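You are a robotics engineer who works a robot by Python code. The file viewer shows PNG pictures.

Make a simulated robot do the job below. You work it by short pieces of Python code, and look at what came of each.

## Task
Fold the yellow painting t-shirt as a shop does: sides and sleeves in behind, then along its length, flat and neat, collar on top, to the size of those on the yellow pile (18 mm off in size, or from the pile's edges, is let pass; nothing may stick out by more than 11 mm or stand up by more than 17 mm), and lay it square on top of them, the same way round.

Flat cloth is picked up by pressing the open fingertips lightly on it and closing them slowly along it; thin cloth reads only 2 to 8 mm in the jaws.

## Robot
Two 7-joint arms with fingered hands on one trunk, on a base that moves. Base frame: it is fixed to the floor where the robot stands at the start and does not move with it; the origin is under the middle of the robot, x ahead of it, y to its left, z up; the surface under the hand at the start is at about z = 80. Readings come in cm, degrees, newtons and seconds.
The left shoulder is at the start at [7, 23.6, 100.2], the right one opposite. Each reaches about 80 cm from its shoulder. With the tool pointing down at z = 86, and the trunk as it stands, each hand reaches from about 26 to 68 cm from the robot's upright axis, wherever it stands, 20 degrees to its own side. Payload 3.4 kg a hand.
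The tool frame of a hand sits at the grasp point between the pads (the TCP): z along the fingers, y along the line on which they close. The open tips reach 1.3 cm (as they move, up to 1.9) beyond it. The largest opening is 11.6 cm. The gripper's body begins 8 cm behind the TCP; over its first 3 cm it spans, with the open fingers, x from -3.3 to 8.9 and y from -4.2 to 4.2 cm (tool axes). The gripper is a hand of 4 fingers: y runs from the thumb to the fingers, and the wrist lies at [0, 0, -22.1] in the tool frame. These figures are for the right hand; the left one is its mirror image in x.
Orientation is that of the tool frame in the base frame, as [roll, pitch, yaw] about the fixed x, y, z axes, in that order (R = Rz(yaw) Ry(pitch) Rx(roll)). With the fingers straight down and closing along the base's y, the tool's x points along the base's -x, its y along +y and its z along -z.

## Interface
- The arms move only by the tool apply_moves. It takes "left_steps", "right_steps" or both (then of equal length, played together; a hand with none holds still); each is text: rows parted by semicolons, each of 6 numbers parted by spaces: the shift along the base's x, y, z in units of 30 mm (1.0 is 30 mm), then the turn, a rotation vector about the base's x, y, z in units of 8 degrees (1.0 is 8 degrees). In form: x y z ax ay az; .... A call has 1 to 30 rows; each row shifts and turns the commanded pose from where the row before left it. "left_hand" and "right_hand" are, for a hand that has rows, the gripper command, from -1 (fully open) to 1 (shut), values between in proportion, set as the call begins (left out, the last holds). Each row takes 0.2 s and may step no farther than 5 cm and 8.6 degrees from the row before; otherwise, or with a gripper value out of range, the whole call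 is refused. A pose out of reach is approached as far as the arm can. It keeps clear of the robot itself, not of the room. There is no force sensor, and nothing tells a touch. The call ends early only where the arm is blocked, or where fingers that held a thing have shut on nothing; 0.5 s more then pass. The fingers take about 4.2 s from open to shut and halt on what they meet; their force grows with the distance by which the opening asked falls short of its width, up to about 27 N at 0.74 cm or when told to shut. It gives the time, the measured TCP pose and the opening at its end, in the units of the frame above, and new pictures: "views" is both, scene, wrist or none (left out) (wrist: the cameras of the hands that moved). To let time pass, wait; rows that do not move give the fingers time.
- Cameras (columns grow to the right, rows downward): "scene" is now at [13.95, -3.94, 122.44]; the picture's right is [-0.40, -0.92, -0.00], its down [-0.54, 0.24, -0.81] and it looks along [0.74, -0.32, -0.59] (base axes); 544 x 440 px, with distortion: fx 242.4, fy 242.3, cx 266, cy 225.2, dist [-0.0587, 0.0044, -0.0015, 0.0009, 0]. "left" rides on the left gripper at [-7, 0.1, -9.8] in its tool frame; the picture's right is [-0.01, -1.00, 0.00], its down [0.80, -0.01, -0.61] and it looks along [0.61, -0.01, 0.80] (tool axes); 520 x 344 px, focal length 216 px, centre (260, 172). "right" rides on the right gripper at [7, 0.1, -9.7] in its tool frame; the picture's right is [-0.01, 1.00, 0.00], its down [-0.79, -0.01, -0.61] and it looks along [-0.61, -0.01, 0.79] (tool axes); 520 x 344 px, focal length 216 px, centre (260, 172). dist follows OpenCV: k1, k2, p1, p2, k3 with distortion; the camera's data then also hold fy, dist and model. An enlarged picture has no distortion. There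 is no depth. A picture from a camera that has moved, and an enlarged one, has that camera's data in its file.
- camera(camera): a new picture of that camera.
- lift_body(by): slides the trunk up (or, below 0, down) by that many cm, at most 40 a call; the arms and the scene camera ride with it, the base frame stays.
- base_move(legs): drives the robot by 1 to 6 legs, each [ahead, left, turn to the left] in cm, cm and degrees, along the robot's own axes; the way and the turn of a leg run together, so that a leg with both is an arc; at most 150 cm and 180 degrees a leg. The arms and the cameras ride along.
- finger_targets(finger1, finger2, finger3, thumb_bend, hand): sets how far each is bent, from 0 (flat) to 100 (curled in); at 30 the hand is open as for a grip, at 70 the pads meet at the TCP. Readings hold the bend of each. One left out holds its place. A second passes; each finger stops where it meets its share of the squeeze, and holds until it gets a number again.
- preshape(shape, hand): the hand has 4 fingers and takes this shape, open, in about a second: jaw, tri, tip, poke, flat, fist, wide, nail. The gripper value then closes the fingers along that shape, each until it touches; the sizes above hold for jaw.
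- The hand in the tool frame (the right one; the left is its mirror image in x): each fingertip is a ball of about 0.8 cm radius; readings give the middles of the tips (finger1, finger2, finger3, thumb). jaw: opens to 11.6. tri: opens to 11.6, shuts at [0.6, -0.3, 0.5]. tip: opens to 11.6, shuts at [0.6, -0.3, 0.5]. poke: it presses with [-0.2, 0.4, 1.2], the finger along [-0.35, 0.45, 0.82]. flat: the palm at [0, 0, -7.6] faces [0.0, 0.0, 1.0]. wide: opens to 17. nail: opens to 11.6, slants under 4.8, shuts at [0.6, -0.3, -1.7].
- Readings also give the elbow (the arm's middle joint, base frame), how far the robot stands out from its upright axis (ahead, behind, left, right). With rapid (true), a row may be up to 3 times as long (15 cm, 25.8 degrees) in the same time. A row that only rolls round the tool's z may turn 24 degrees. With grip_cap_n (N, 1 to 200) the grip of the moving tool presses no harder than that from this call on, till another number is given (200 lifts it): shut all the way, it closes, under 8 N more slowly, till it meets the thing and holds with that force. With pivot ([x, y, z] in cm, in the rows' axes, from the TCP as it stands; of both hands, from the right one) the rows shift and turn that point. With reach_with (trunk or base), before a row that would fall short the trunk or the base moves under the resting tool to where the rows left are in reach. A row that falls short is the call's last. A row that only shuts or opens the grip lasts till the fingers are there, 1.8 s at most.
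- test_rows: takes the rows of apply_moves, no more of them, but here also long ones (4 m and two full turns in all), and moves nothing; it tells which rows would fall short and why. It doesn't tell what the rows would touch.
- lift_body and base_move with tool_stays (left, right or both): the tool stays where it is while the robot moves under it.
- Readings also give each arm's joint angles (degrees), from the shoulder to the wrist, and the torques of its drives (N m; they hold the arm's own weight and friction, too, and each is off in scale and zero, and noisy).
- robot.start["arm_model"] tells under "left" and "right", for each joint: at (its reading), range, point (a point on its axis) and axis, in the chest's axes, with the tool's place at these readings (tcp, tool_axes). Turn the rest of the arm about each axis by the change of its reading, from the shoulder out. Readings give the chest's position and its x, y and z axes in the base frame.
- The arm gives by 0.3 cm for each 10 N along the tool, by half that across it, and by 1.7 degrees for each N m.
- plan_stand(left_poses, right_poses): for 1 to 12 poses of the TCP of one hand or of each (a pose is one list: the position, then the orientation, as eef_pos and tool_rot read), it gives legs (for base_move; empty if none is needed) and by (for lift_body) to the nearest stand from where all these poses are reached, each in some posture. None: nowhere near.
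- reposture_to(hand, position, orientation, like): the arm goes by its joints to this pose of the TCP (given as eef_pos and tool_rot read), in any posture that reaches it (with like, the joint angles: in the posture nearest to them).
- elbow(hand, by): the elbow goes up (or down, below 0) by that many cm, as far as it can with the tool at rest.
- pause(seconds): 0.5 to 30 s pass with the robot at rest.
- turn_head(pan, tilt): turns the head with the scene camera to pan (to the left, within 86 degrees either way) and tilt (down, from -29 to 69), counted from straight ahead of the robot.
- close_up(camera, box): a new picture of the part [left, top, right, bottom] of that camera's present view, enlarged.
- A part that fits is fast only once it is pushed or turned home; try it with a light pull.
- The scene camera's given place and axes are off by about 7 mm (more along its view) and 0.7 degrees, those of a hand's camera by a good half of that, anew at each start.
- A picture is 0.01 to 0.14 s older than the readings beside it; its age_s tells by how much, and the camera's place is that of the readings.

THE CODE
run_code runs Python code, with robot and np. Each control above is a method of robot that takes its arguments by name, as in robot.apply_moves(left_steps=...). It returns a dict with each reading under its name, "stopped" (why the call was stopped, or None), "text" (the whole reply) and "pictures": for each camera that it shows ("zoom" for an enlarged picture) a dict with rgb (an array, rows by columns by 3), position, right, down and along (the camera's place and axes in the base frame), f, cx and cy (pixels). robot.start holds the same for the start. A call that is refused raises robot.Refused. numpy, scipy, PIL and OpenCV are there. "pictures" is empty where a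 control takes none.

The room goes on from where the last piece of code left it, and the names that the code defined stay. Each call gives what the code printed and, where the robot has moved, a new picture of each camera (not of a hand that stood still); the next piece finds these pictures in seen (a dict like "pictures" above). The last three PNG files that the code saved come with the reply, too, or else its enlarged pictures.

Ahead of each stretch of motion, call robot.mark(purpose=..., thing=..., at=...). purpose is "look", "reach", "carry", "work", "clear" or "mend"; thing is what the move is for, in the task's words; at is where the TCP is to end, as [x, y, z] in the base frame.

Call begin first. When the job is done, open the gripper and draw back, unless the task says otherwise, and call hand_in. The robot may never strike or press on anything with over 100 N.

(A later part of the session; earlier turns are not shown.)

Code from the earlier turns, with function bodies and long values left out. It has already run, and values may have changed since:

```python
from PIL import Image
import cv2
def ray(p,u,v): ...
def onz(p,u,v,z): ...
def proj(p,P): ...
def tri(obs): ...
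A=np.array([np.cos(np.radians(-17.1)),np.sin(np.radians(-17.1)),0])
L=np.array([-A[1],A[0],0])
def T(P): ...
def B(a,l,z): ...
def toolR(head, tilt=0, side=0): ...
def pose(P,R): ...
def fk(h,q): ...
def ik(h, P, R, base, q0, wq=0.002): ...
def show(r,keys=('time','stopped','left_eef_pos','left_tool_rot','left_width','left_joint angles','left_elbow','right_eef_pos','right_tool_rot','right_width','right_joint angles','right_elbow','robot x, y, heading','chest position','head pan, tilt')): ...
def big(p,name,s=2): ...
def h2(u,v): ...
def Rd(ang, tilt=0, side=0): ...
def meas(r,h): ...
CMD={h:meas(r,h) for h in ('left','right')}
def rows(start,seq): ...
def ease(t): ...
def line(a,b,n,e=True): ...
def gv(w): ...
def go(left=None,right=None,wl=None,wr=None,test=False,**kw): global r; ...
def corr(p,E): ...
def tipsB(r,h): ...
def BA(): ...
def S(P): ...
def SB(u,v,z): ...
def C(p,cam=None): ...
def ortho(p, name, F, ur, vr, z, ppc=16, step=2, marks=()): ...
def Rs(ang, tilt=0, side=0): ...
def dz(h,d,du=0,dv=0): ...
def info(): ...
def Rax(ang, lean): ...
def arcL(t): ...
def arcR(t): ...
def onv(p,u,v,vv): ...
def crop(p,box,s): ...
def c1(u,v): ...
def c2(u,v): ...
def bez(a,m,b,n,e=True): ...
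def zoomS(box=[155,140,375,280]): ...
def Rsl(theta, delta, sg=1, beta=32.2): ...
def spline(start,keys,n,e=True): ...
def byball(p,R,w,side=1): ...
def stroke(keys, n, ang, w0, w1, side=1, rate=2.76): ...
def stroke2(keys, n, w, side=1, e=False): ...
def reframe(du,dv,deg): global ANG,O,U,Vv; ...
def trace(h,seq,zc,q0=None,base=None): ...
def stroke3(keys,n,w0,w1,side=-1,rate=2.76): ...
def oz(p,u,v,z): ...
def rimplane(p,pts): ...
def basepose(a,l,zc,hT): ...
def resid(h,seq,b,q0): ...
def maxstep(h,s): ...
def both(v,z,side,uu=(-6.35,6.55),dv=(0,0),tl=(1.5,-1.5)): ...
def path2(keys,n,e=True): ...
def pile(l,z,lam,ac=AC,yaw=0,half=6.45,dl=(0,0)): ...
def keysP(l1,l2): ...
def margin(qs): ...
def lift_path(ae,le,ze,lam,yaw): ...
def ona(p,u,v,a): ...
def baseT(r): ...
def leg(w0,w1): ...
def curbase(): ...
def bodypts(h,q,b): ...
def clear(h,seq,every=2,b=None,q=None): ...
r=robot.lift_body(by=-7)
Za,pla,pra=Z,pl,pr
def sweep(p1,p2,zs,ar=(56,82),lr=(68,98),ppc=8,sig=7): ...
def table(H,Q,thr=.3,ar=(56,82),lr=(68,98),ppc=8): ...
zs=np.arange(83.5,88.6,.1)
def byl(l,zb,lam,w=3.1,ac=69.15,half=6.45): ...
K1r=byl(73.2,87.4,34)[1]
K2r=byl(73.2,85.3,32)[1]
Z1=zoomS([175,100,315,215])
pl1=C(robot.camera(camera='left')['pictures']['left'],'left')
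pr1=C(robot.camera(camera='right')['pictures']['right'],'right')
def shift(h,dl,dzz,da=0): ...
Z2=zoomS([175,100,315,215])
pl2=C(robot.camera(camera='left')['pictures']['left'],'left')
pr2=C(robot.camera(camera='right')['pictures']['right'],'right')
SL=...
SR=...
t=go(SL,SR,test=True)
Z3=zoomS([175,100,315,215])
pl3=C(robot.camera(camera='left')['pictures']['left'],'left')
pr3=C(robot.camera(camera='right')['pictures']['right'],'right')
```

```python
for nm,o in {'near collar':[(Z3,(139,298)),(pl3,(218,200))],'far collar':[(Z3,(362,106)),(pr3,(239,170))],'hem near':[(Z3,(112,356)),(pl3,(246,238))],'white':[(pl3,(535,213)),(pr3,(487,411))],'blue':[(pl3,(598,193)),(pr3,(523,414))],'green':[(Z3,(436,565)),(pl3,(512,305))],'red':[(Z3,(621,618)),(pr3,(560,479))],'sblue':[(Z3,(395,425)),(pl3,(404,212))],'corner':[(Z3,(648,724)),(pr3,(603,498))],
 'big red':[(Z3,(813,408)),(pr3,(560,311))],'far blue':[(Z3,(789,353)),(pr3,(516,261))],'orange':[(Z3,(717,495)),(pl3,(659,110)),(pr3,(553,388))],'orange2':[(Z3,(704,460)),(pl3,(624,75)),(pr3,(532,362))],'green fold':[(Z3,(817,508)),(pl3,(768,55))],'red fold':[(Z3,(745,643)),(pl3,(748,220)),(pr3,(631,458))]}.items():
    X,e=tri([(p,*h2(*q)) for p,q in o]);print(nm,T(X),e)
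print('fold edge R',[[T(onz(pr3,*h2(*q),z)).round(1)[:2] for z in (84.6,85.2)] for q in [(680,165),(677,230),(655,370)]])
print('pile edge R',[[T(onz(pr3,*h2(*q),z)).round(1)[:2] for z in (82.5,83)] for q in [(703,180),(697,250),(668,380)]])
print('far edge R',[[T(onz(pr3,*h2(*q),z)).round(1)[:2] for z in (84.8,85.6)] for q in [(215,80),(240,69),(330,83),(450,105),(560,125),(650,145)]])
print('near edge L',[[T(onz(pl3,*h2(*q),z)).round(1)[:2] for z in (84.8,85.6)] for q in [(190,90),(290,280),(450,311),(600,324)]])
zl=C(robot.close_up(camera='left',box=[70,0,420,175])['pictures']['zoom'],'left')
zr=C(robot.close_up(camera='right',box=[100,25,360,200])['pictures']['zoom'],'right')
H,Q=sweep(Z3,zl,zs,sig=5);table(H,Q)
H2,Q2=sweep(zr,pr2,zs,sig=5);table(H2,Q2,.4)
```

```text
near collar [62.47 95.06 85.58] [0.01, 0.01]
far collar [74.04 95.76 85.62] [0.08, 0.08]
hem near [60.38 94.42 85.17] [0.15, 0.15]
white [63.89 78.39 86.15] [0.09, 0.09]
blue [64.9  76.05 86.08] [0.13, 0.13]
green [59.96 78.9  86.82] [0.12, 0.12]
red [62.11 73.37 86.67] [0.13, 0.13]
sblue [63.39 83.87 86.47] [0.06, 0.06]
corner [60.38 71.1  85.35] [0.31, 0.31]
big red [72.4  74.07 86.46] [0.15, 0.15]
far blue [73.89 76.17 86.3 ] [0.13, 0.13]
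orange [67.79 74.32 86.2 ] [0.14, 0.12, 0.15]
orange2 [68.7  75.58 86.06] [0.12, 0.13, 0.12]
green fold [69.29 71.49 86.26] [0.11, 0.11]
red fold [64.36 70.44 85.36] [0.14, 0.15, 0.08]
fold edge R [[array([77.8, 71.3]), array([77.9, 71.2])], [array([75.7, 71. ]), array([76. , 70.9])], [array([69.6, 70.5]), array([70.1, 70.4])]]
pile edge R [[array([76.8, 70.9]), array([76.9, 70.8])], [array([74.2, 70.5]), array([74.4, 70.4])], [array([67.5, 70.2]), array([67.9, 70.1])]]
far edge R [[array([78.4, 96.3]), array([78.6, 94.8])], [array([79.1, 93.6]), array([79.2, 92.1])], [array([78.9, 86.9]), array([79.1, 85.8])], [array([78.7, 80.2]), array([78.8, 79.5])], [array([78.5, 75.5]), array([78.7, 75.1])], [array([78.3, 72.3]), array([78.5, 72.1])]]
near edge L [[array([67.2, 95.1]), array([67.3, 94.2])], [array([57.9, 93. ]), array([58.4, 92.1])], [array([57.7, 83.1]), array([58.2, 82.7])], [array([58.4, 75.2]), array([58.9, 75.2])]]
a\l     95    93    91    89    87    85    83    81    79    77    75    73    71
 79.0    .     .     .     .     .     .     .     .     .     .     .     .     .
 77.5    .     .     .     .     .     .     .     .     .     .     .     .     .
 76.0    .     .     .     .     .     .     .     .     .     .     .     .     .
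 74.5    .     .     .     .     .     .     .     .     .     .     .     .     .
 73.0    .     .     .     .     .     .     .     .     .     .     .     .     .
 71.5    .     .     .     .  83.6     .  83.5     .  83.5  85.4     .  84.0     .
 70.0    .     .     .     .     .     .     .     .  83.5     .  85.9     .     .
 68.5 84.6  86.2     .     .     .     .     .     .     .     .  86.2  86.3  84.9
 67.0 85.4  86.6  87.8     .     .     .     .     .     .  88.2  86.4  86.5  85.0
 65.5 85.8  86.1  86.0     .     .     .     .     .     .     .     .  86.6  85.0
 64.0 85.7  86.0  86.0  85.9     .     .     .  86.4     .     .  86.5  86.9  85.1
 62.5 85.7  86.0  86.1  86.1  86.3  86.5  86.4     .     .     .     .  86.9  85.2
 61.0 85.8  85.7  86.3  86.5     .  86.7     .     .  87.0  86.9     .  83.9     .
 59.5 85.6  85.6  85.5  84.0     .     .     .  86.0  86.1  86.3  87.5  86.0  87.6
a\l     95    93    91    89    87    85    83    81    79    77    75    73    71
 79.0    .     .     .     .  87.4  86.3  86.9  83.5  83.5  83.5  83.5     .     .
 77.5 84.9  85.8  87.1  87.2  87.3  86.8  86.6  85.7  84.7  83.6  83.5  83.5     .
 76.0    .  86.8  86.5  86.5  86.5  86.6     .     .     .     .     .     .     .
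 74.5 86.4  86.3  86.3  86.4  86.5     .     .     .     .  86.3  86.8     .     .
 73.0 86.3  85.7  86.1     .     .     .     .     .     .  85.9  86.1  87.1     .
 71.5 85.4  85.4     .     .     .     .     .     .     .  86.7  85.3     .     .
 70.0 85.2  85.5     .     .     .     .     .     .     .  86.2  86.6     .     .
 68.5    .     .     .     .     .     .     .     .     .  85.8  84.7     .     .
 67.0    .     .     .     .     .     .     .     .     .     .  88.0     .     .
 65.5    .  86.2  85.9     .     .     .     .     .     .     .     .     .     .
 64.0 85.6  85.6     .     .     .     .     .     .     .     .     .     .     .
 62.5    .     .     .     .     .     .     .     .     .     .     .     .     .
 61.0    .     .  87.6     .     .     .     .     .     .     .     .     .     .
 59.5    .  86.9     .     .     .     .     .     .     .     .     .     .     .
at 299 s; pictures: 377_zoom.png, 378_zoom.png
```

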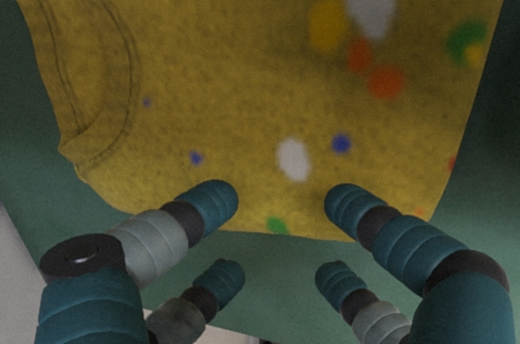

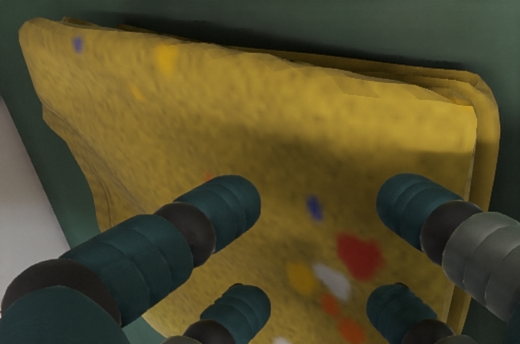

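```python
zl2=C(robot.close_up(camera='left',box=[110,110,330,175])['pictures']['zoom'],'left')
zr2=C(robot.close_up(camera='right',box=[100,20,360,100])['pictures']['zoom'],'right')
zs2=zoomS([183,140,263,205])
a1=ortho(zl,None,B,(56,64),(68,98),85.5,ppc=32,step=1)
a2=ortho(zs2,None,B,(56,64),(68,98),85.0,ppc=32,step=1)
a3=ortho(zr2,None,B,(75,82),(68,98),85.3,ppc=32,step=1)
a4=ortho(zr2,None,B,(75,82),(68,98),83.2,ppc=32,step=1)
Image.fromarray(np.clip(np.vstack([a3,a4,a1,a2]).astype(float)*1.5,0,255).astype(np.uint8)).save('o.png')
print(T(zl['position']),T(zr2['position']),T(zs2['position']))
big(zs2,'z.png');big(zr2,'r.png')
```

```text
[ 69.61  74.23 102.53] [81.84 68.18 98.97] [ 38.25  50.31 131.12]
at 299 s; pictures: o.png, z.png, r.png
```

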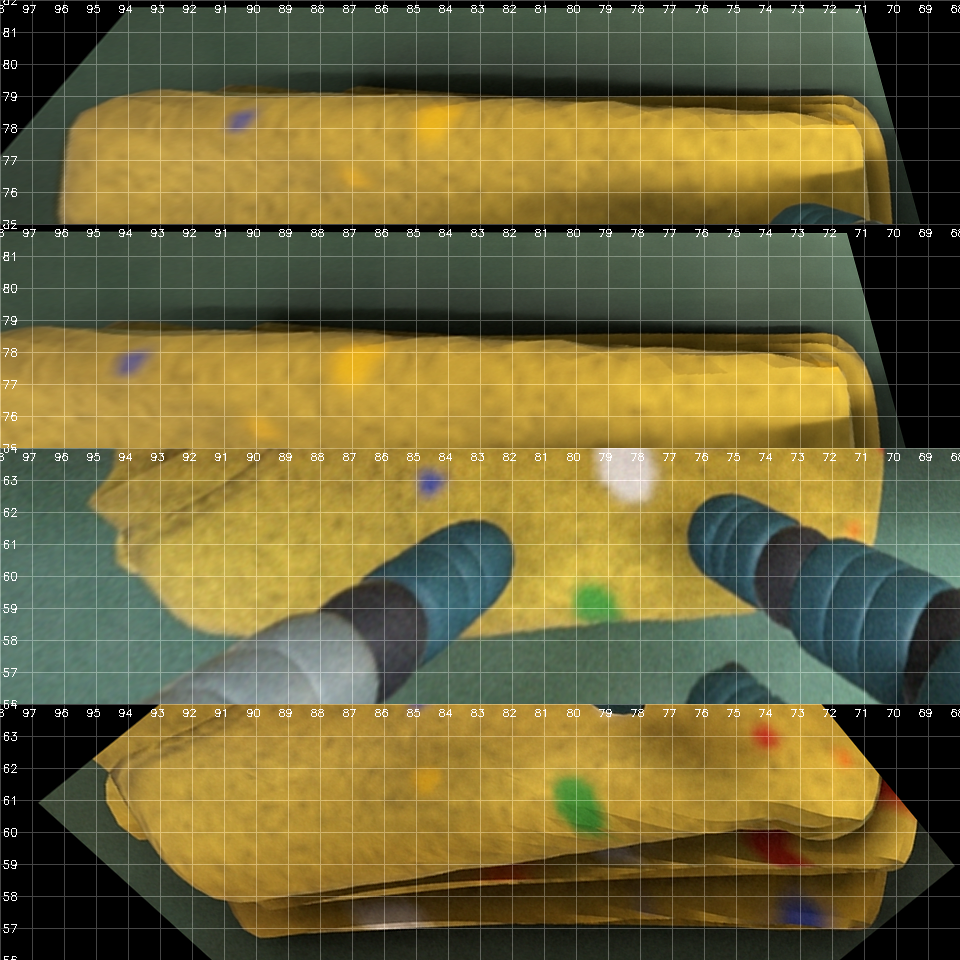

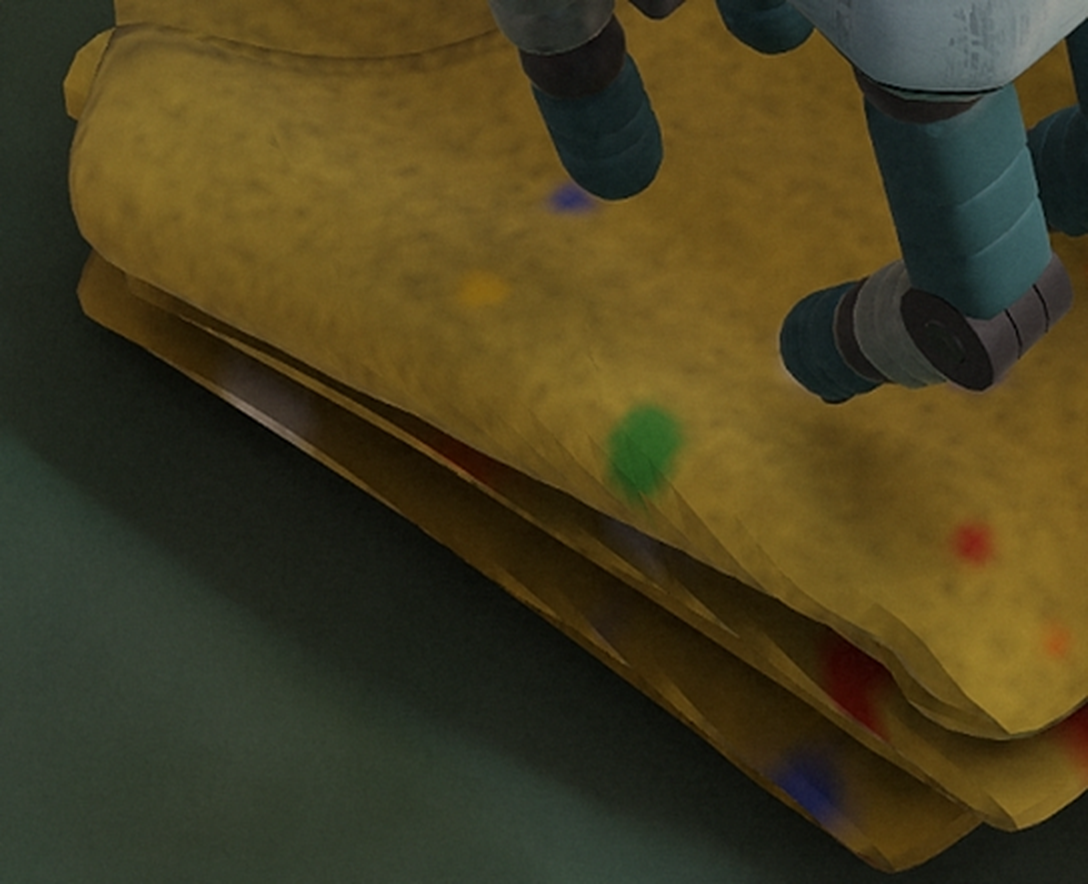

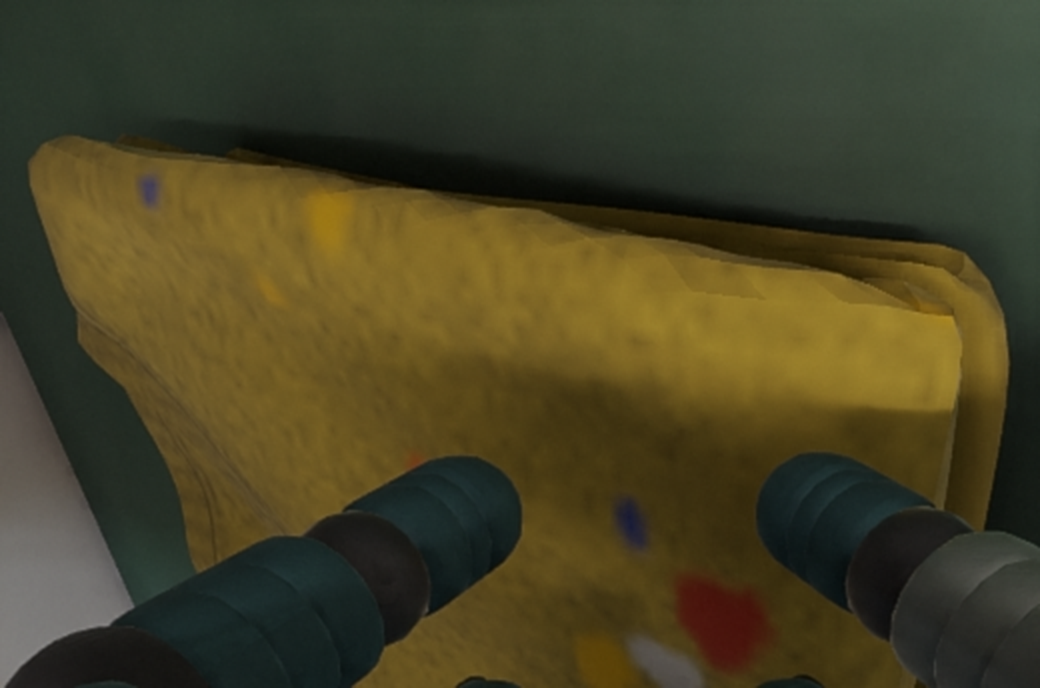

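```python
Rn=Rd(92,15,0)
SL=spline(CMD['left'],[(0.4,B(56.2,85.8,91),Rd(91.5,12,4)),(0.6,B(54.8,87.8,86.6),Rn),(0.7,B(55.0,87.8,85.7),Rn),(1,B(56.65,87.8,85.0),Rn)],24)
print(maxstep('left',SL));t=go(SL,None,test=True)
if 'every row is in reach' in t['text']:
    robot.mark(purpose='work',thing='yellow painting t-shirt (tuck in its near side)',at=list(map(float,SL[-1][0])))
    go(SL,None,views='none')
    print(r['left_joint torques'],[T(t) for t in tipsB(r,'left')])
Z4=zoomS([175,100,315,215]);big(Z4,'z.png')
pl4=C(robot.camera(camera='left')['pictures']['left'],'left');pr4=C(robot.camera(camera='right')['pictures']['right'],'right')
big(pl4,'l.png');big(pr4,'r.png')
```

```text
(np.float64(1.6290860198282962), np.float64(2.1183620842528312))
every row is in reach
left fingertips at the last pose, as now bent (base frame): [[82.4, 69.0, 85.0], [78.9, 69.9, 83.9], [77.7, 65.5, 84.0], [81.0, 64.5, 85.0]]
left T [56.51 87.86 84.98] err [-0.14  0.06 -0.02] rot err [0.15 0.05 0.16] w 3.14 bend [60.0, 60.0, 60.0, 59.0]
[8.81, -0.94, 5.25, 1.12, -0.04, -0.49, -0.12] [array([58.36, 90.17, 85.09]), array([54.72, 90.07, 84.03]), array([54.89, 85.5 , 84.02]), array([58.47, 85.49, 85.04])]
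at 304 s; pictures: scene, left, z.png, l.png, r.png
```

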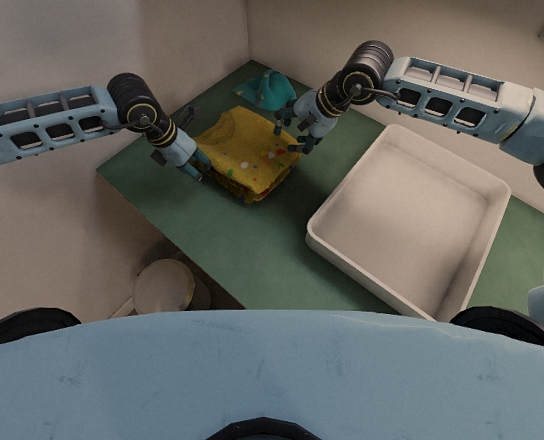

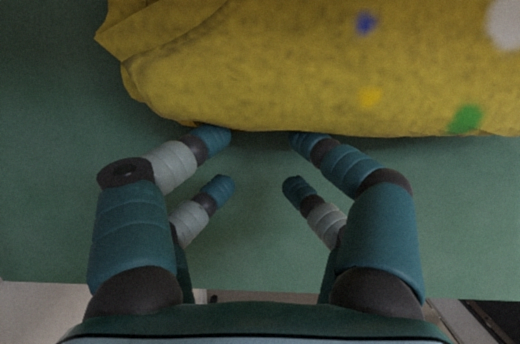

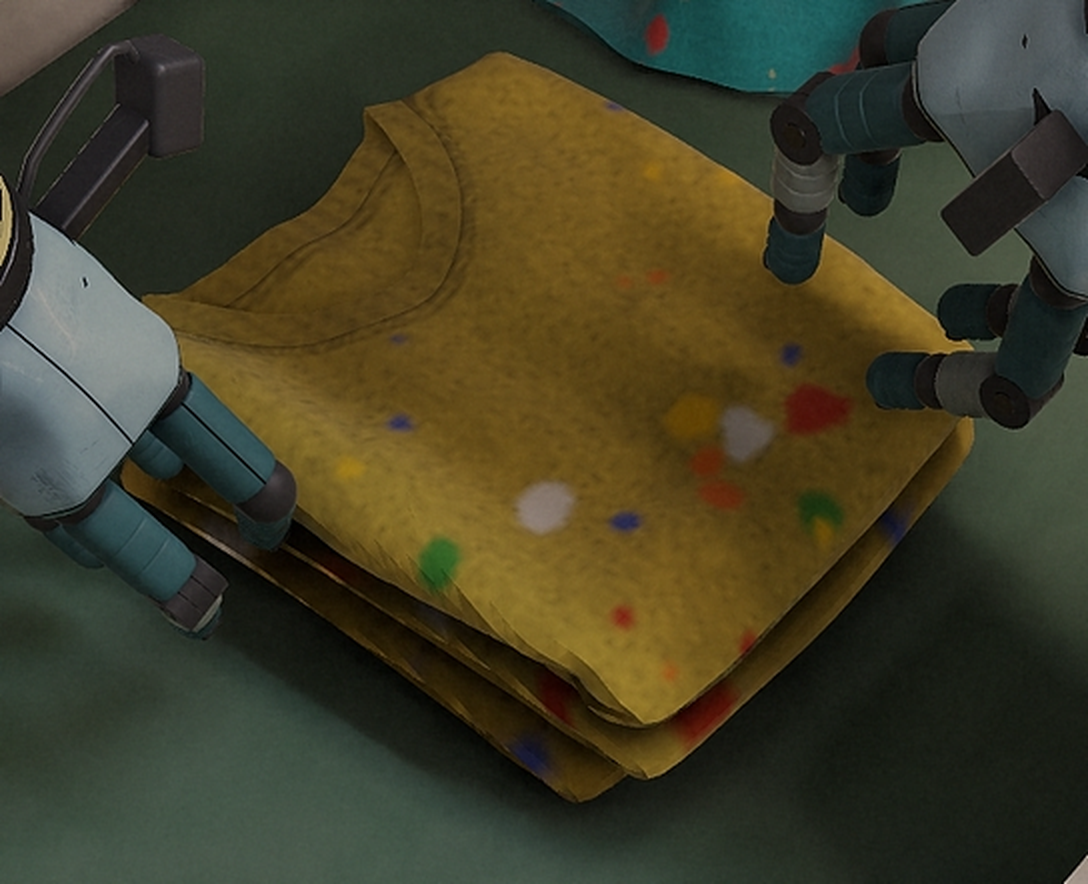

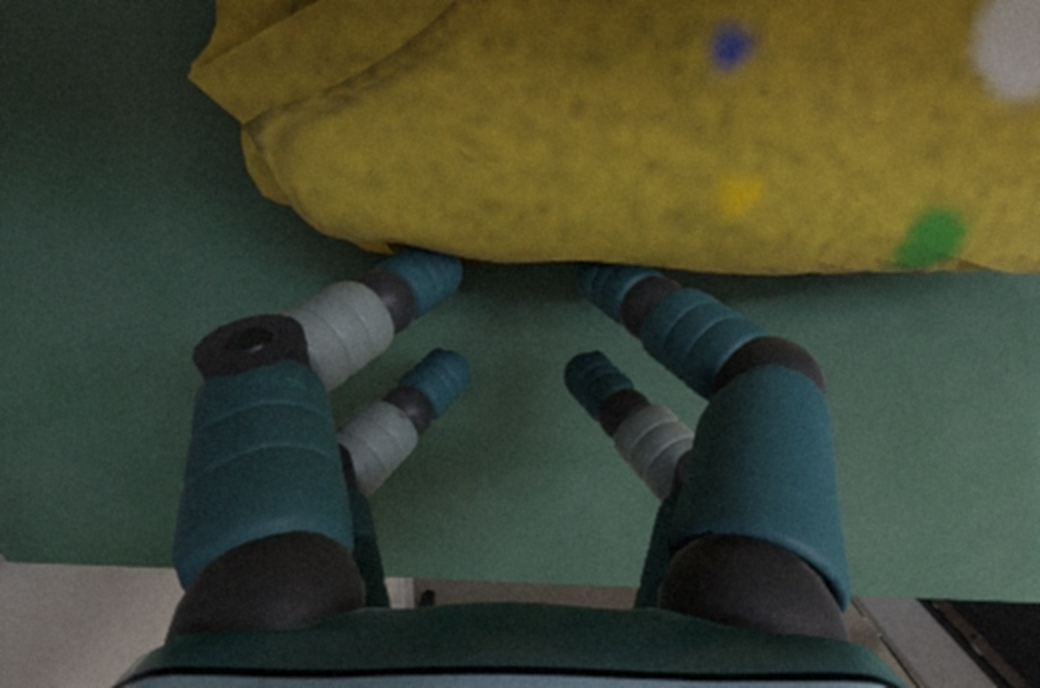

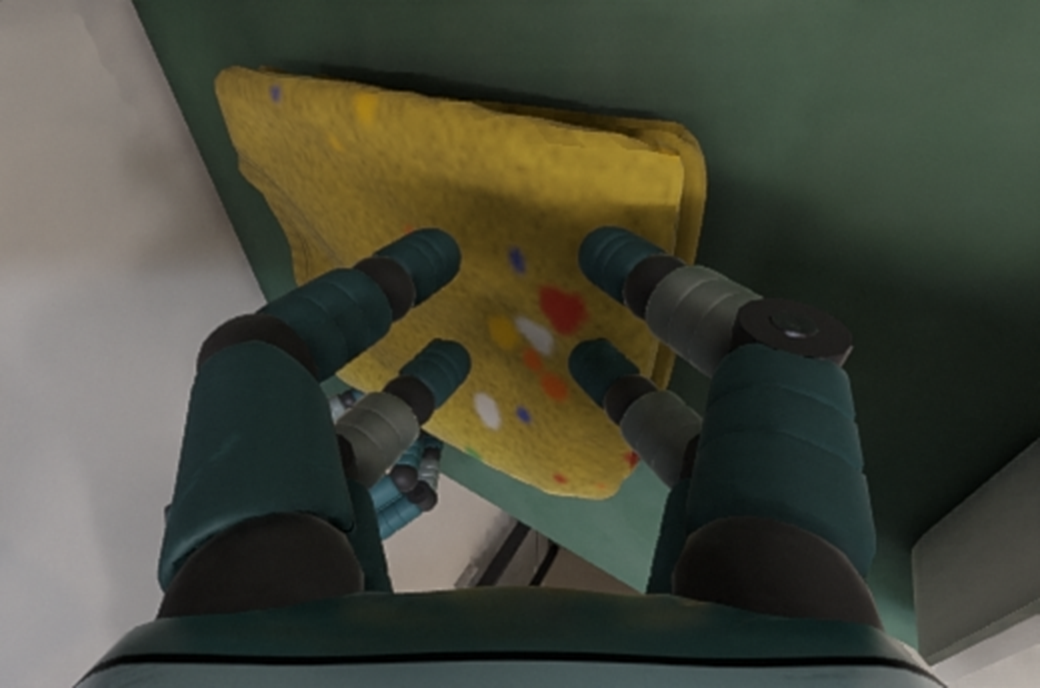

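```python
print('held',[[T(onz(pl4,*h2(*q),z)).round(1)[:2] for z in (85.5,86.2)] for q in [(330,238),(420,248),(520,263),(720,273),(900,273)]])
SL=spline(CMD['left'],[(1,B(57.35,87.8,84.95),Rn)],4)
robot.mark(purpose='work',thing='yellow painting t-shirt (tuck in its near side)',at=list(map(float,SL[-1][0])))
go(SL,None,views='none');print(r['left_joint torques'],[T(t) for t in tipsB(r,'left')])
plh=C(robot.camera(camera='left')['pictures']['left'],'left')
SL=spline(CMD['left'],[(0.55,B(54.6,87.8,84.9),Rn),(1,B(52.8,87.8,87.5),Rn)],9)
robot.mark(purpose='clear',thing='yellow painting t-shirt',at=list(map(float,SL[-1][0])))
go(SL,None,views='none')
Z5=zoomS([175,100,315,215]);big(Z5,'z.png')
pl5=C(robot.camera(camera='left')['pictures']['left'],'left');pr5=C(robot.camera(camera='right')['pictures']['right'],'right')
big(pl5,'l.png')
o=[ortho(p,None,B,(56,65),(72,98),85.6,ppc=32,step=1) for p in (pl3,pl4,plh,pl5)]
Image.fromarray(np.clip(np.vstack(o).astype(float)*1.5,0,255).astype(np.uint8)).save('o.png');print(T(pl4['position']),T(pl5['position']))
```

```text
held [[array([59.1, 92.6]), array([59.2, 92.3])], [array([58.9, 90.4]), array([59.1, 90.3])], [array([58.7, 87.9]), array([58.8, 87.9])], [array([58.7, 82.8]), array([58.8, 83.1])], [array([58.9, 78.1]), array([59.1, 78.8])]]
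left T [57.21 87.8  84.93] err [-0.14  0.   -0.02] rot err [0.15 0.05 0.16] w 3.08 bend [60.0, 60.0, 60.0, 59.0]
[9.46, -0.66, 6.04, 0.28, 0.02, -0.26, -0.19] [array([59.09, 90.23, 84.84]), array([55.42, 90.01, 83.98]), array([55.59, 85.45, 83.97]), array([59.17, 85.43, 84.99])]
left T [52.7  87.88 87.4 ] err [-0.1   0.08 -0.1 ] rot err [ 0.12 -0.04  0.16] w 3.1 bend [60.0, 60.0, 60.0, 59.0]
[60.9  88.09 96.39] [57.06 88.1  98.82]
at 308 s; pictures: scene, left, z.png, l.png, o.png
```

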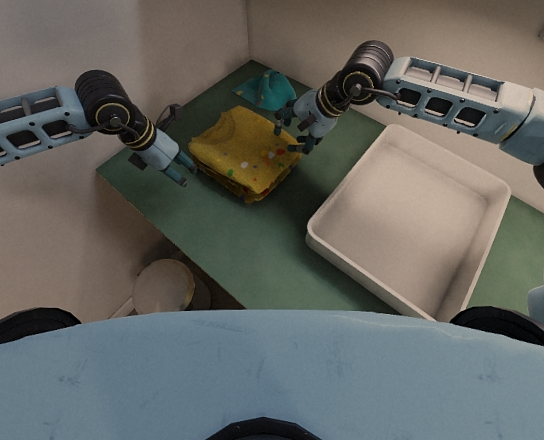

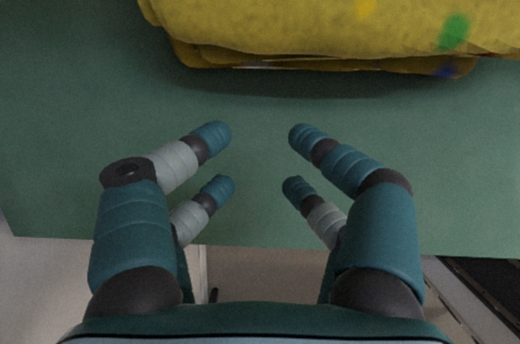

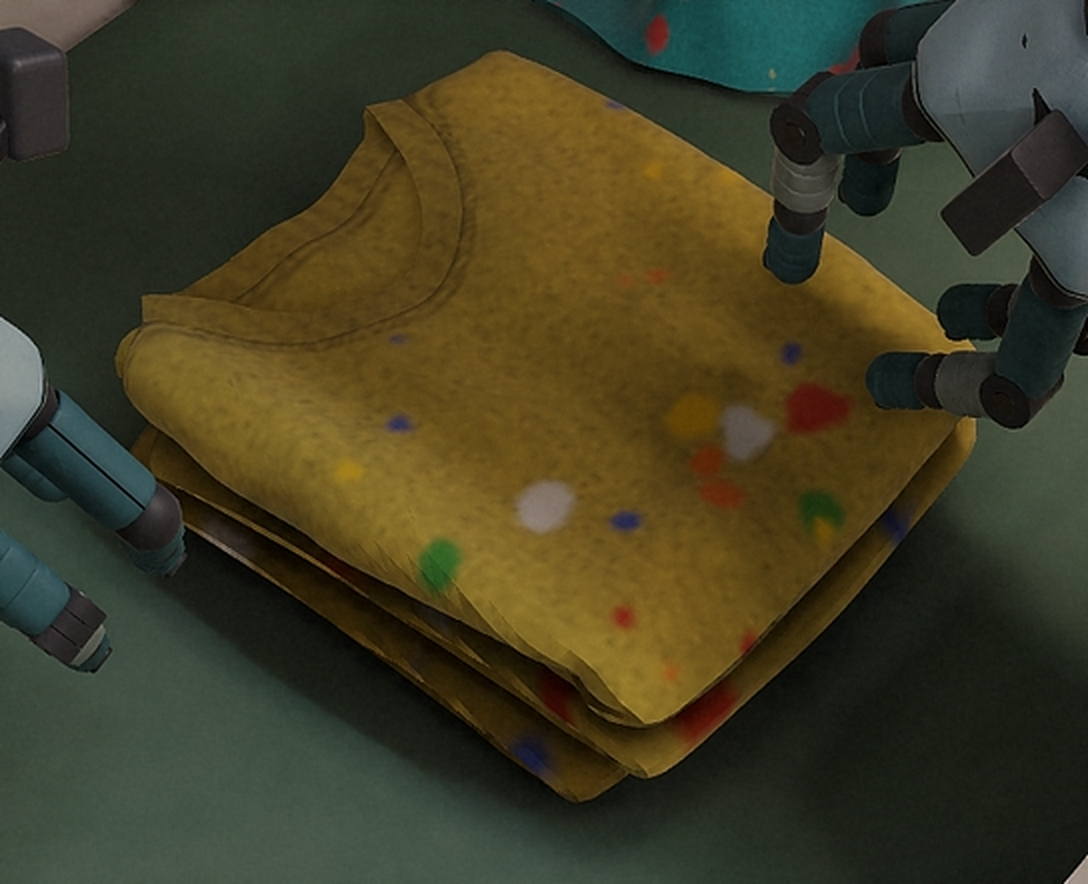

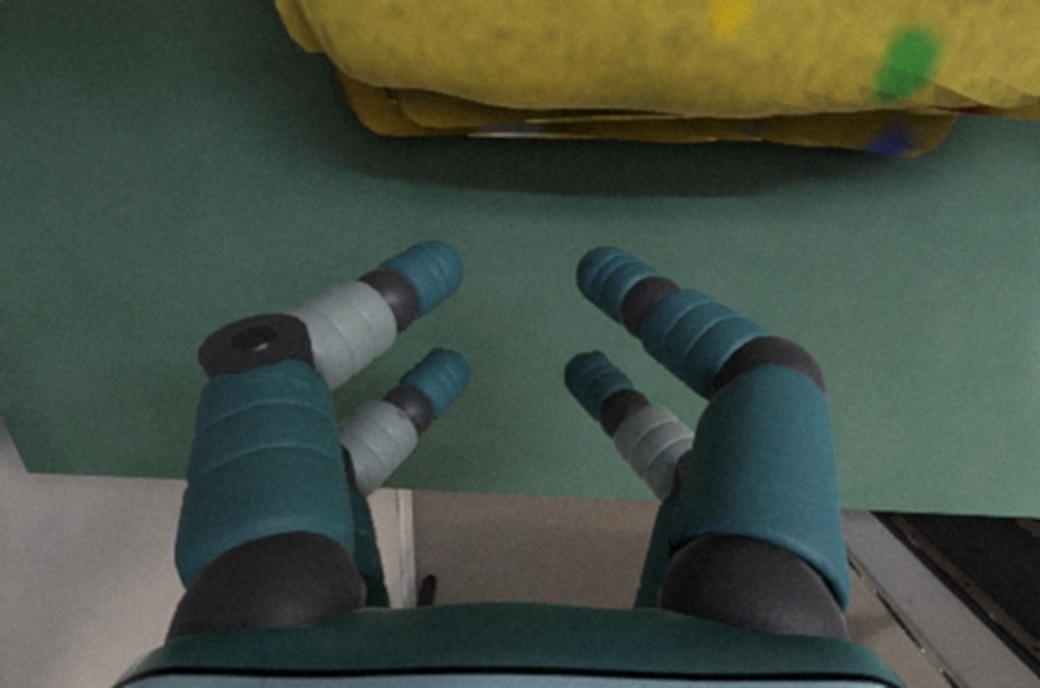

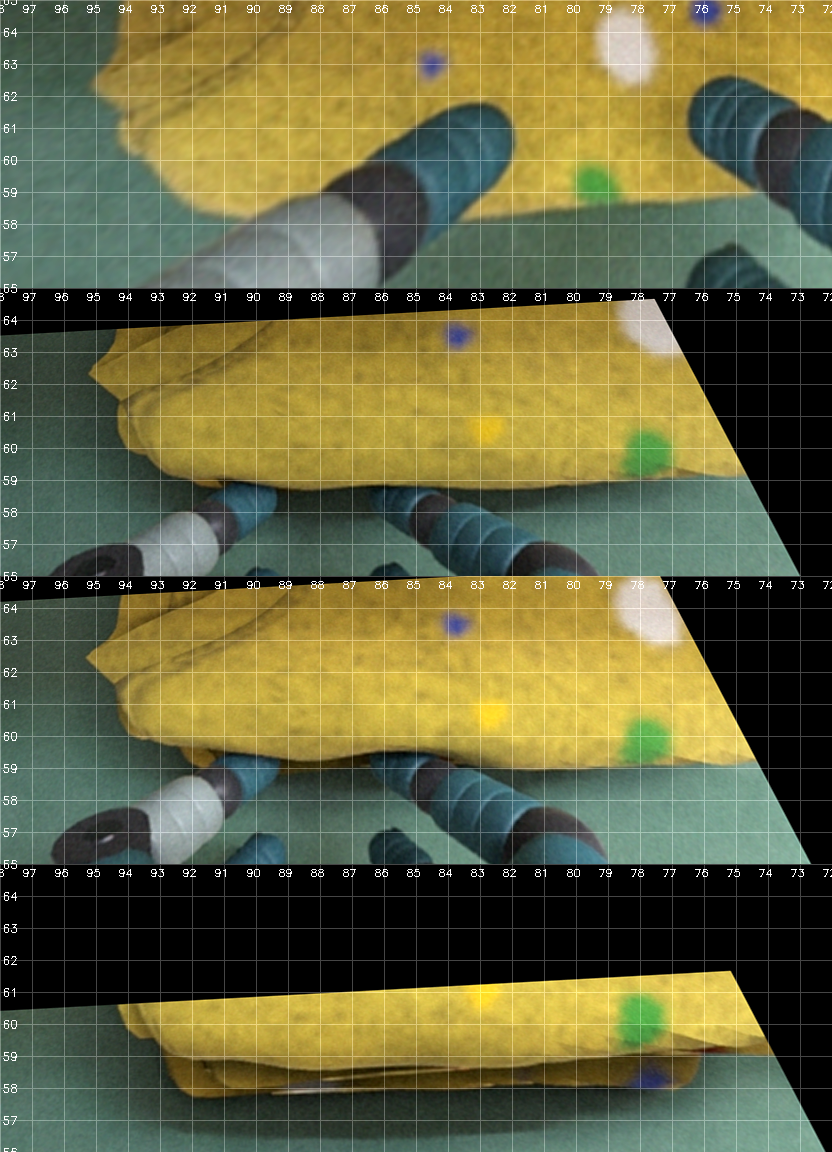

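```python
zl5=C(robot.close_up(camera='left',box=[130,0,520,90])['pictures']['zoom'],'left')
zs5=zoomS([183,135,263,200])
zs=np.arange(84.5,88.6,.1)
H,Q=sweep(zs5,zl5,zs,sig=4)
ppc=8
print('     '+' '.join('%5d'%l for l in range(93,74,-1)))
for a in (61,60.5,60,59.5,59):
    print('%5.1f'%a+' '.join(('%5.1f'%H[int((82-a)*ppc),int((98-l)*ppc)]) if Q[int((82-a)*ppc),int((98-l)*ppc)]>.25 else '    .' for l in range(93,74,-1)))
for nm,o in {'yellow':[(Z5,(347,470)),(pl5,(730,14))],'green':[(Z5,(439,564)),(pl5,(908,63))]}.items():
    X,e=tri([(p,*h2(*q)) for p,q in o]);print(nm,T(X),e)
print('held');H,Q=sweep(Z4,pl4,zs,sig=4)
for a in (63,62,61,60.5,60,59.5):
    print('%5.1f'%a+' '.join(('%5.1f'%H[int((82-a)*ppc),int((98-l)*ppc)]) if Q[int((82-a)*ppc),int((98-l)*ppc)]>.25 else '    .' for l in range(93,74,-1)))
zr5=C(robot.close_up(camera='right',box=[100,25,360,200])['pictures']['zoom'],'right')
zs6=zoomS([215,103,305,178])
H2,Q2=sweep(zs6,zr5,zs,sig=6);table(H2,Q2,.25)
ortho(Z5,'o.png',B,(54,84),(66,100),86.0,ppc=24);big(zs5,'z.png')
```

```text
93    92    91    90    89    88    87    86    85    84    83    82    81    80    79    78    77    76    75
 61.0 84.7  84.5  85.4     .     .     .     .     .     .     .  84.5  84.7  86.6  87.2  84.5  86.6  87.3  86.4  85.2
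 60.5 84.7  85.3  85.9  86.2     .  86.8  86.8     .     .  85.5  86.1  86.8  86.8  87.2  88.2  86.7  87.4  86.5     .
 60.0 85.2  85.7  86.2  86.2  86.8  87.2  87.3  85.2  87.8  88.2  86.9  87.2  86.0  86.8  88.5  86.6  86.3  86.4     .
 59.5 85.2  86.6  85.4  85.7  85.9  85.7  85.4  85.5  85.7  86.0  86.1  85.9  86.0  86.0  86.3  86.6  86.3  86.2     .
 59.0    .  85.4  85.5  85.8  86.1  85.9  85.5  85.5  85.7  86.2  86.1  85.9  86.0  86.0  86.1  86.4  86.4  86.2     .
yellow [60.67 83.4  86.96] [0.12, 0.12]
green [59.96 78.83 86.76] [0.07, 0.07]
held
 63.0    .  86.0  86.4     .     .     .     .     .     .  86.4  84.7     .     .     .  86.0  86.2     .     .     .
 62.0    .  86.2  86.3  86.2  86.3  86.6  85.0  85.0     .  84.5     .  86.5  86.0  85.9  85.0     .     .  85.6     .
 61.0 84.9  86.4     .     .  84.9  88.3  88.4  88.2  87.7  87.0  87.0  86.9  86.9  86.9  86.8  84.6  86.0  84.8  84.7
 60.5 84.6  86.3     .     .  84.9  85.1  88.5  88.4  88.2  87.0  87.0  86.7  85.7  86.9  86.8  86.7  86.8  85.6     .
 60.0 84.5     .     .     .     .  85.2  88.5  88.4  88.2  85.9  86.0  85.9  85.8  85.8  86.8  86.7  86.2     .     .
 59.5 84.5     .     .     .  85.9  85.7  85.4  88.4  88.2  86.0  86.0  85.9  85.8  85.9  85.9  88.5  86.1     .     .
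a\l     95    93    91    89    87    85    83    81    79    77    75    73    71
 79.0 88.4  88.5  85.4  85.4  86.3  86.3  86.3  87.9     .  86.1  85.9  85.5  84.5
 77.5 86.5  88.5  86.1     .  86.4  86.3  86.4     .     .  86.2  86.0     .  86.7
 76.0 86.5  86.6  88.5  86.6     .  86.8     .     .     .  86.4  86.5  86.6     .
 74.5 85.9  85.1  86.3     .     .     .     .     .     .  86.4  86.5  86.6  87.1
 73.0 85.5  85.1     .  86.4     .     .     .     .     .  86.4  86.4  86.6     .
 71.5 85.4  85.4  85.4     .     .     .     .     .     .  86.3  86.3  86.3     .
 70.0    .  85.4     .     .     .     .     .     .  88.1  86.2  86.2     .     .
 68.5    .     .     .     .     .     .  84.6     .     .  86.1  86.0     .     .
 67.0    .     .     .     .     .     .     .     .     .     .     .     .     .
 65.5    .     .  85.9     .     .     .     .  88.3     .     .     .     .     .
 64.0    .     .     .     .     .     .     .     .     .     .     .     .     .
 62.5    .     .     .     .     .     .     .  84.5     .     .     .     .     .
 61.0    .     .     .     .     .     .     .     .     .     .     .     .     .
 59.5    .     .     .     .     .     .     .     .     .     .     .     .     .
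at 308 s; pictures: o.png, z.png
```

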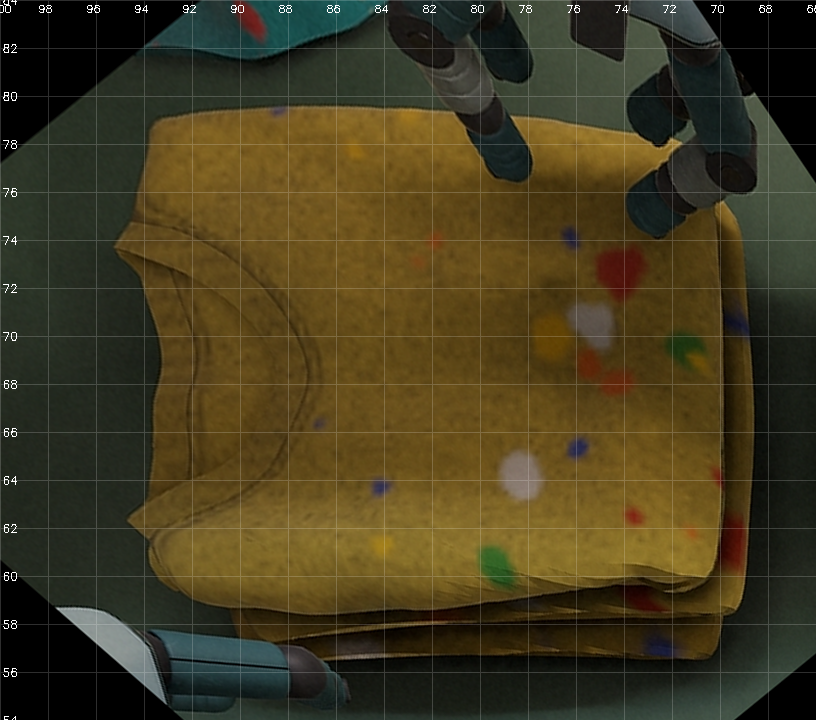

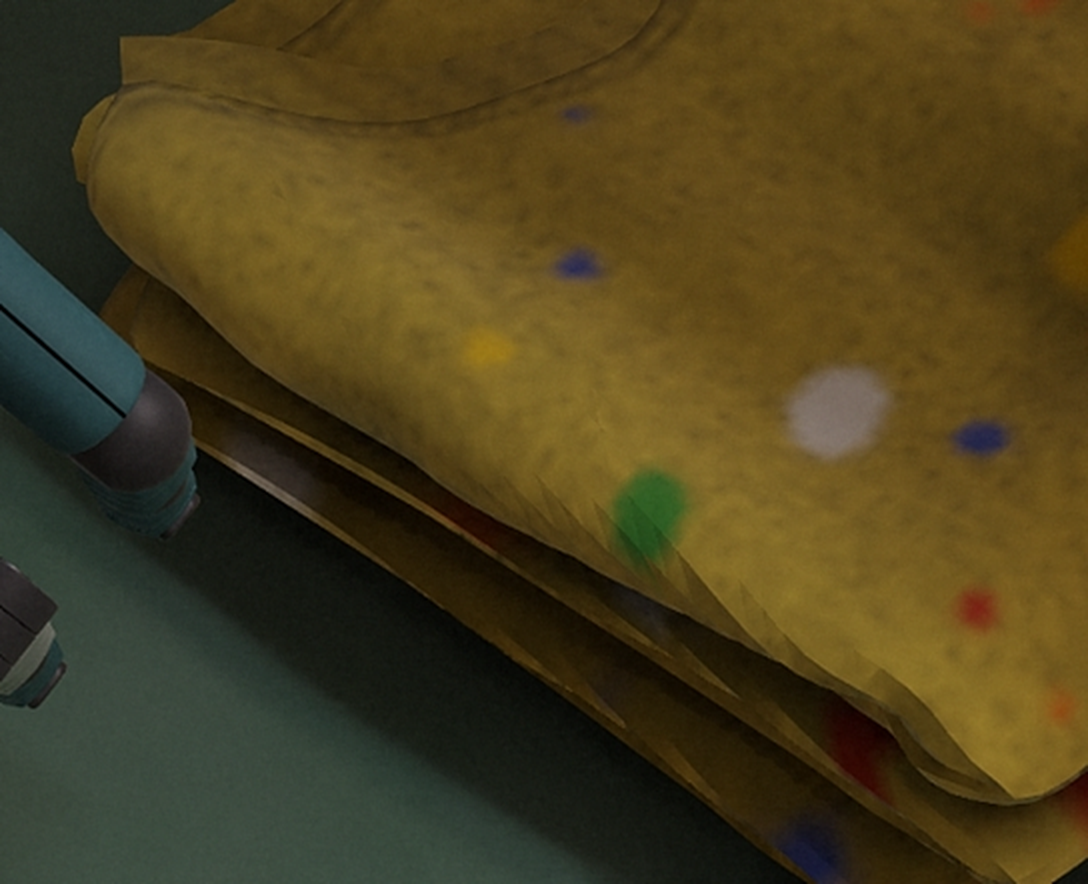

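```python
zr6=C(robot.close_up(camera='right',box=[150,160,330,270])['pictures']['zoom'],'right');big(zr6,'r.png')
def side(p,a,lr=(68,98),zr=(83,90),ppc=32):
    ls=np.arange(lr[1],lr[0],-1/ppc);zz=np.arange(zr[1],zr[0],-1/ppc)
    G=B(a,0,0)+ls[None,:,None]*L+zz[:,None,None]*np.array([0,0,1.])
    px=proj(p,G.reshape(-1,3)).reshape(len(zz),len(ls),2).astype(np.float32)
    im=cv2.remap(p['rgb'],px[...,0],px[...,1],cv2.INTER_CUBIC)
    im=np.ascontiguousarray(np.clip(im*1.4,0,255).astype(np.uint8))
    for z in range(zr[0],zr[1]+1):
        y=int((zr[1]-z)*ppc);cv2.line(im,(0,y),(im.shape[1],y),(255,255,255),1);cv2.putText(im,str(z),(2,y+12),0,.4,(255,255,255),1)
    for l in range(lr[0],lr[1]+1,2): cv2.putText(im,str(l),(int((lr[1]-l)*ppc)-8,12),0,.4,(255,255,255),1)
    return im
Image.fromarray(np.vstack([side(zr6,60.1),side(pra,60.1),side(zs6,78.0)])).save('o.png')
for nm,o in {'far shoulder':[(Z5,(497,52)),(pr5,(222,74))],'far tip':[(Z5,(365,107)),(pr5,(239,170))],'far blue':[(Z5,(615,105)),(pr5,(276,94))],'far yellow':[(Z5,(652,171)),(pr5,(335,144))]}.items():
    X,e=tri([(p,*h2(*q)) for p,q in o]);print(nm,T(X),e)
```

```text
far shoulder [78.94 93.67 85.77] [0.06, 0.06]
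far tip [74.02 95.7  85.64] [0.07, 0.07]
far blue [78.66 87.71 86.88] [0.06, 0.06]
far yellow [77.07 84.71 86.81] [0.1, 0.1]
at 308 s; pictures: r.png, o.png
```

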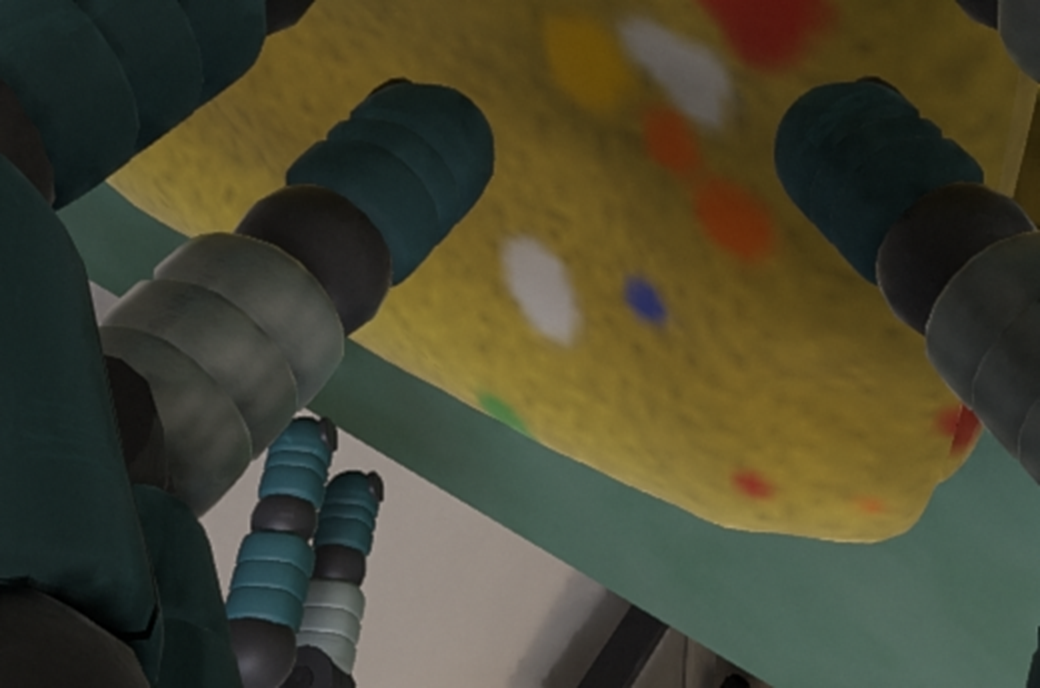

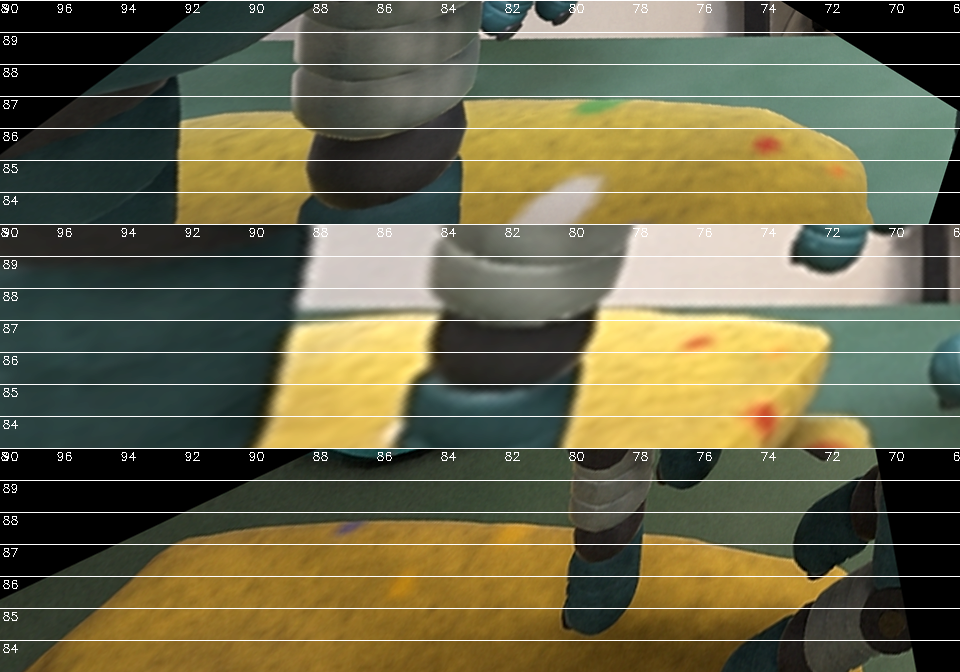

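```python
SL=spline(CMD['left'],[(1,B(43,86,96),Rd(95,15,0))],22)
SR=spline(CMD['right'],[(0.35,B(67,68,92.5),Rd(272,8,32)),(1,B(55,61,95),Rd(280,18,28))],22)
print(maxstep('left',SL),maxstep('right',SR));t=go(SL,SR,test=True)
q1=clear('right',SR,3);q2=clear('left',SL,7)
```

```text
(np.float64(0.7725300576676613), np.float64(0.17728620927754082)) (np.float64(1.3872995855257797), np.float64(1.5231626045829776))
right hand would fall short: row 17, 18, 19, 21 (row 17: joint 4 at its end (1 is at the shoulder); short by 1.0 cm and 1.0 degrees; the last pose is in reach with the trunk moved by -10.0 cm; with reach_with the robot looks for a place from which the rows are in reach)
left fingertips at the last pose, as now bent (base frame): [[68.7, 71.4, 95.9], [65.2, 72.2, 94.9], [64.2, 67.7, 95.0], [67.6, 66.9, 96.1]]
right fingertips at the last pose, as now bent (base frame): [[72.1, 39.7, 94.2], [68.7, 40.7, 92.9], [69.2, 44.9, 94.8], [72.6, 43.8, 96.2]]
r 0 [74.1 72.8 90.9] [ 86  43 -92 103 -99  55  12] 0.0 elbow [ 77.  31. 112.] shelf elbow 1.8 tray palm 11.1
r 3 [71.8 71.2 91.5] [  87   45  -93  112 -106   57   21] 0.0 elbow [ 77.  30. 112.] shelf elbow 1.4 tray palm 10.7
r 6 [68.6 69.  92.1] [  89   47  -94  123 -114   61   32] 0.0 elbow [ 77.  29. 113.] shelf elbow 0.9 tray palm 10.6
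r 9 [65.2 66.9 92.9] [  90   46  -94  132 -120   69   41] 0.0 elbow [ 77.  29. 113.] shelf elbow 0.3 tray palm 10.8
r 12 [61.8 64.8 93.6] [  92   43  -94  139 -122   76   49] 0.0 elbow [ 77.  31. 114.] shelf elbow -0.4 tray palm 11.3
r 15 [58.8 63.  94.2] [  94   37  -93  143 -121   84   55] 0.43 elbow [ 77.  34. 115.] shelf elbow -0.9 tray palm 12.3
r 18 [56.4 61.7 94.7] [  89   29  -88  143 -119   95   58] 1.29 elbow [ 76.  37. 113.] shelf elbow 0.7 tray palm 13.5
r 21 [55. 61. 95.] [  78   23  -81  143 -124  108   56] 1.61 elbow [ 75.  40. 109.] shelf elbow 5.6 tray elbow 14.4
l 0 [52.6 87.8 87.7] [  94   61 -102  117  -97   67  -71] 0.0 elbow [ 17.  93. 114.] shelf cam 25.2 tray palm 27.8
l 7 [49.6 87.2 90.3] [  97   68 -101  124  -95   71  -70] 0.0 elbow [ 14.  93. 114.] shelf cam 25.9 tray palm 29.3
l 14 [45.7 86.5 93.7] [101  77 -98 132 -90  76 -70] 0.0 elbow [ 10.  92. 115.] shelf cam 27.5 tray palm 31.9
l 21 [43. 86. 96.] [104  83 -95 136 -86  80 -71] 0.0 elbow [  7.  91. 114.] shelf cam 29.0 tray cam 33.8
at 308 s; pictures: scene
```

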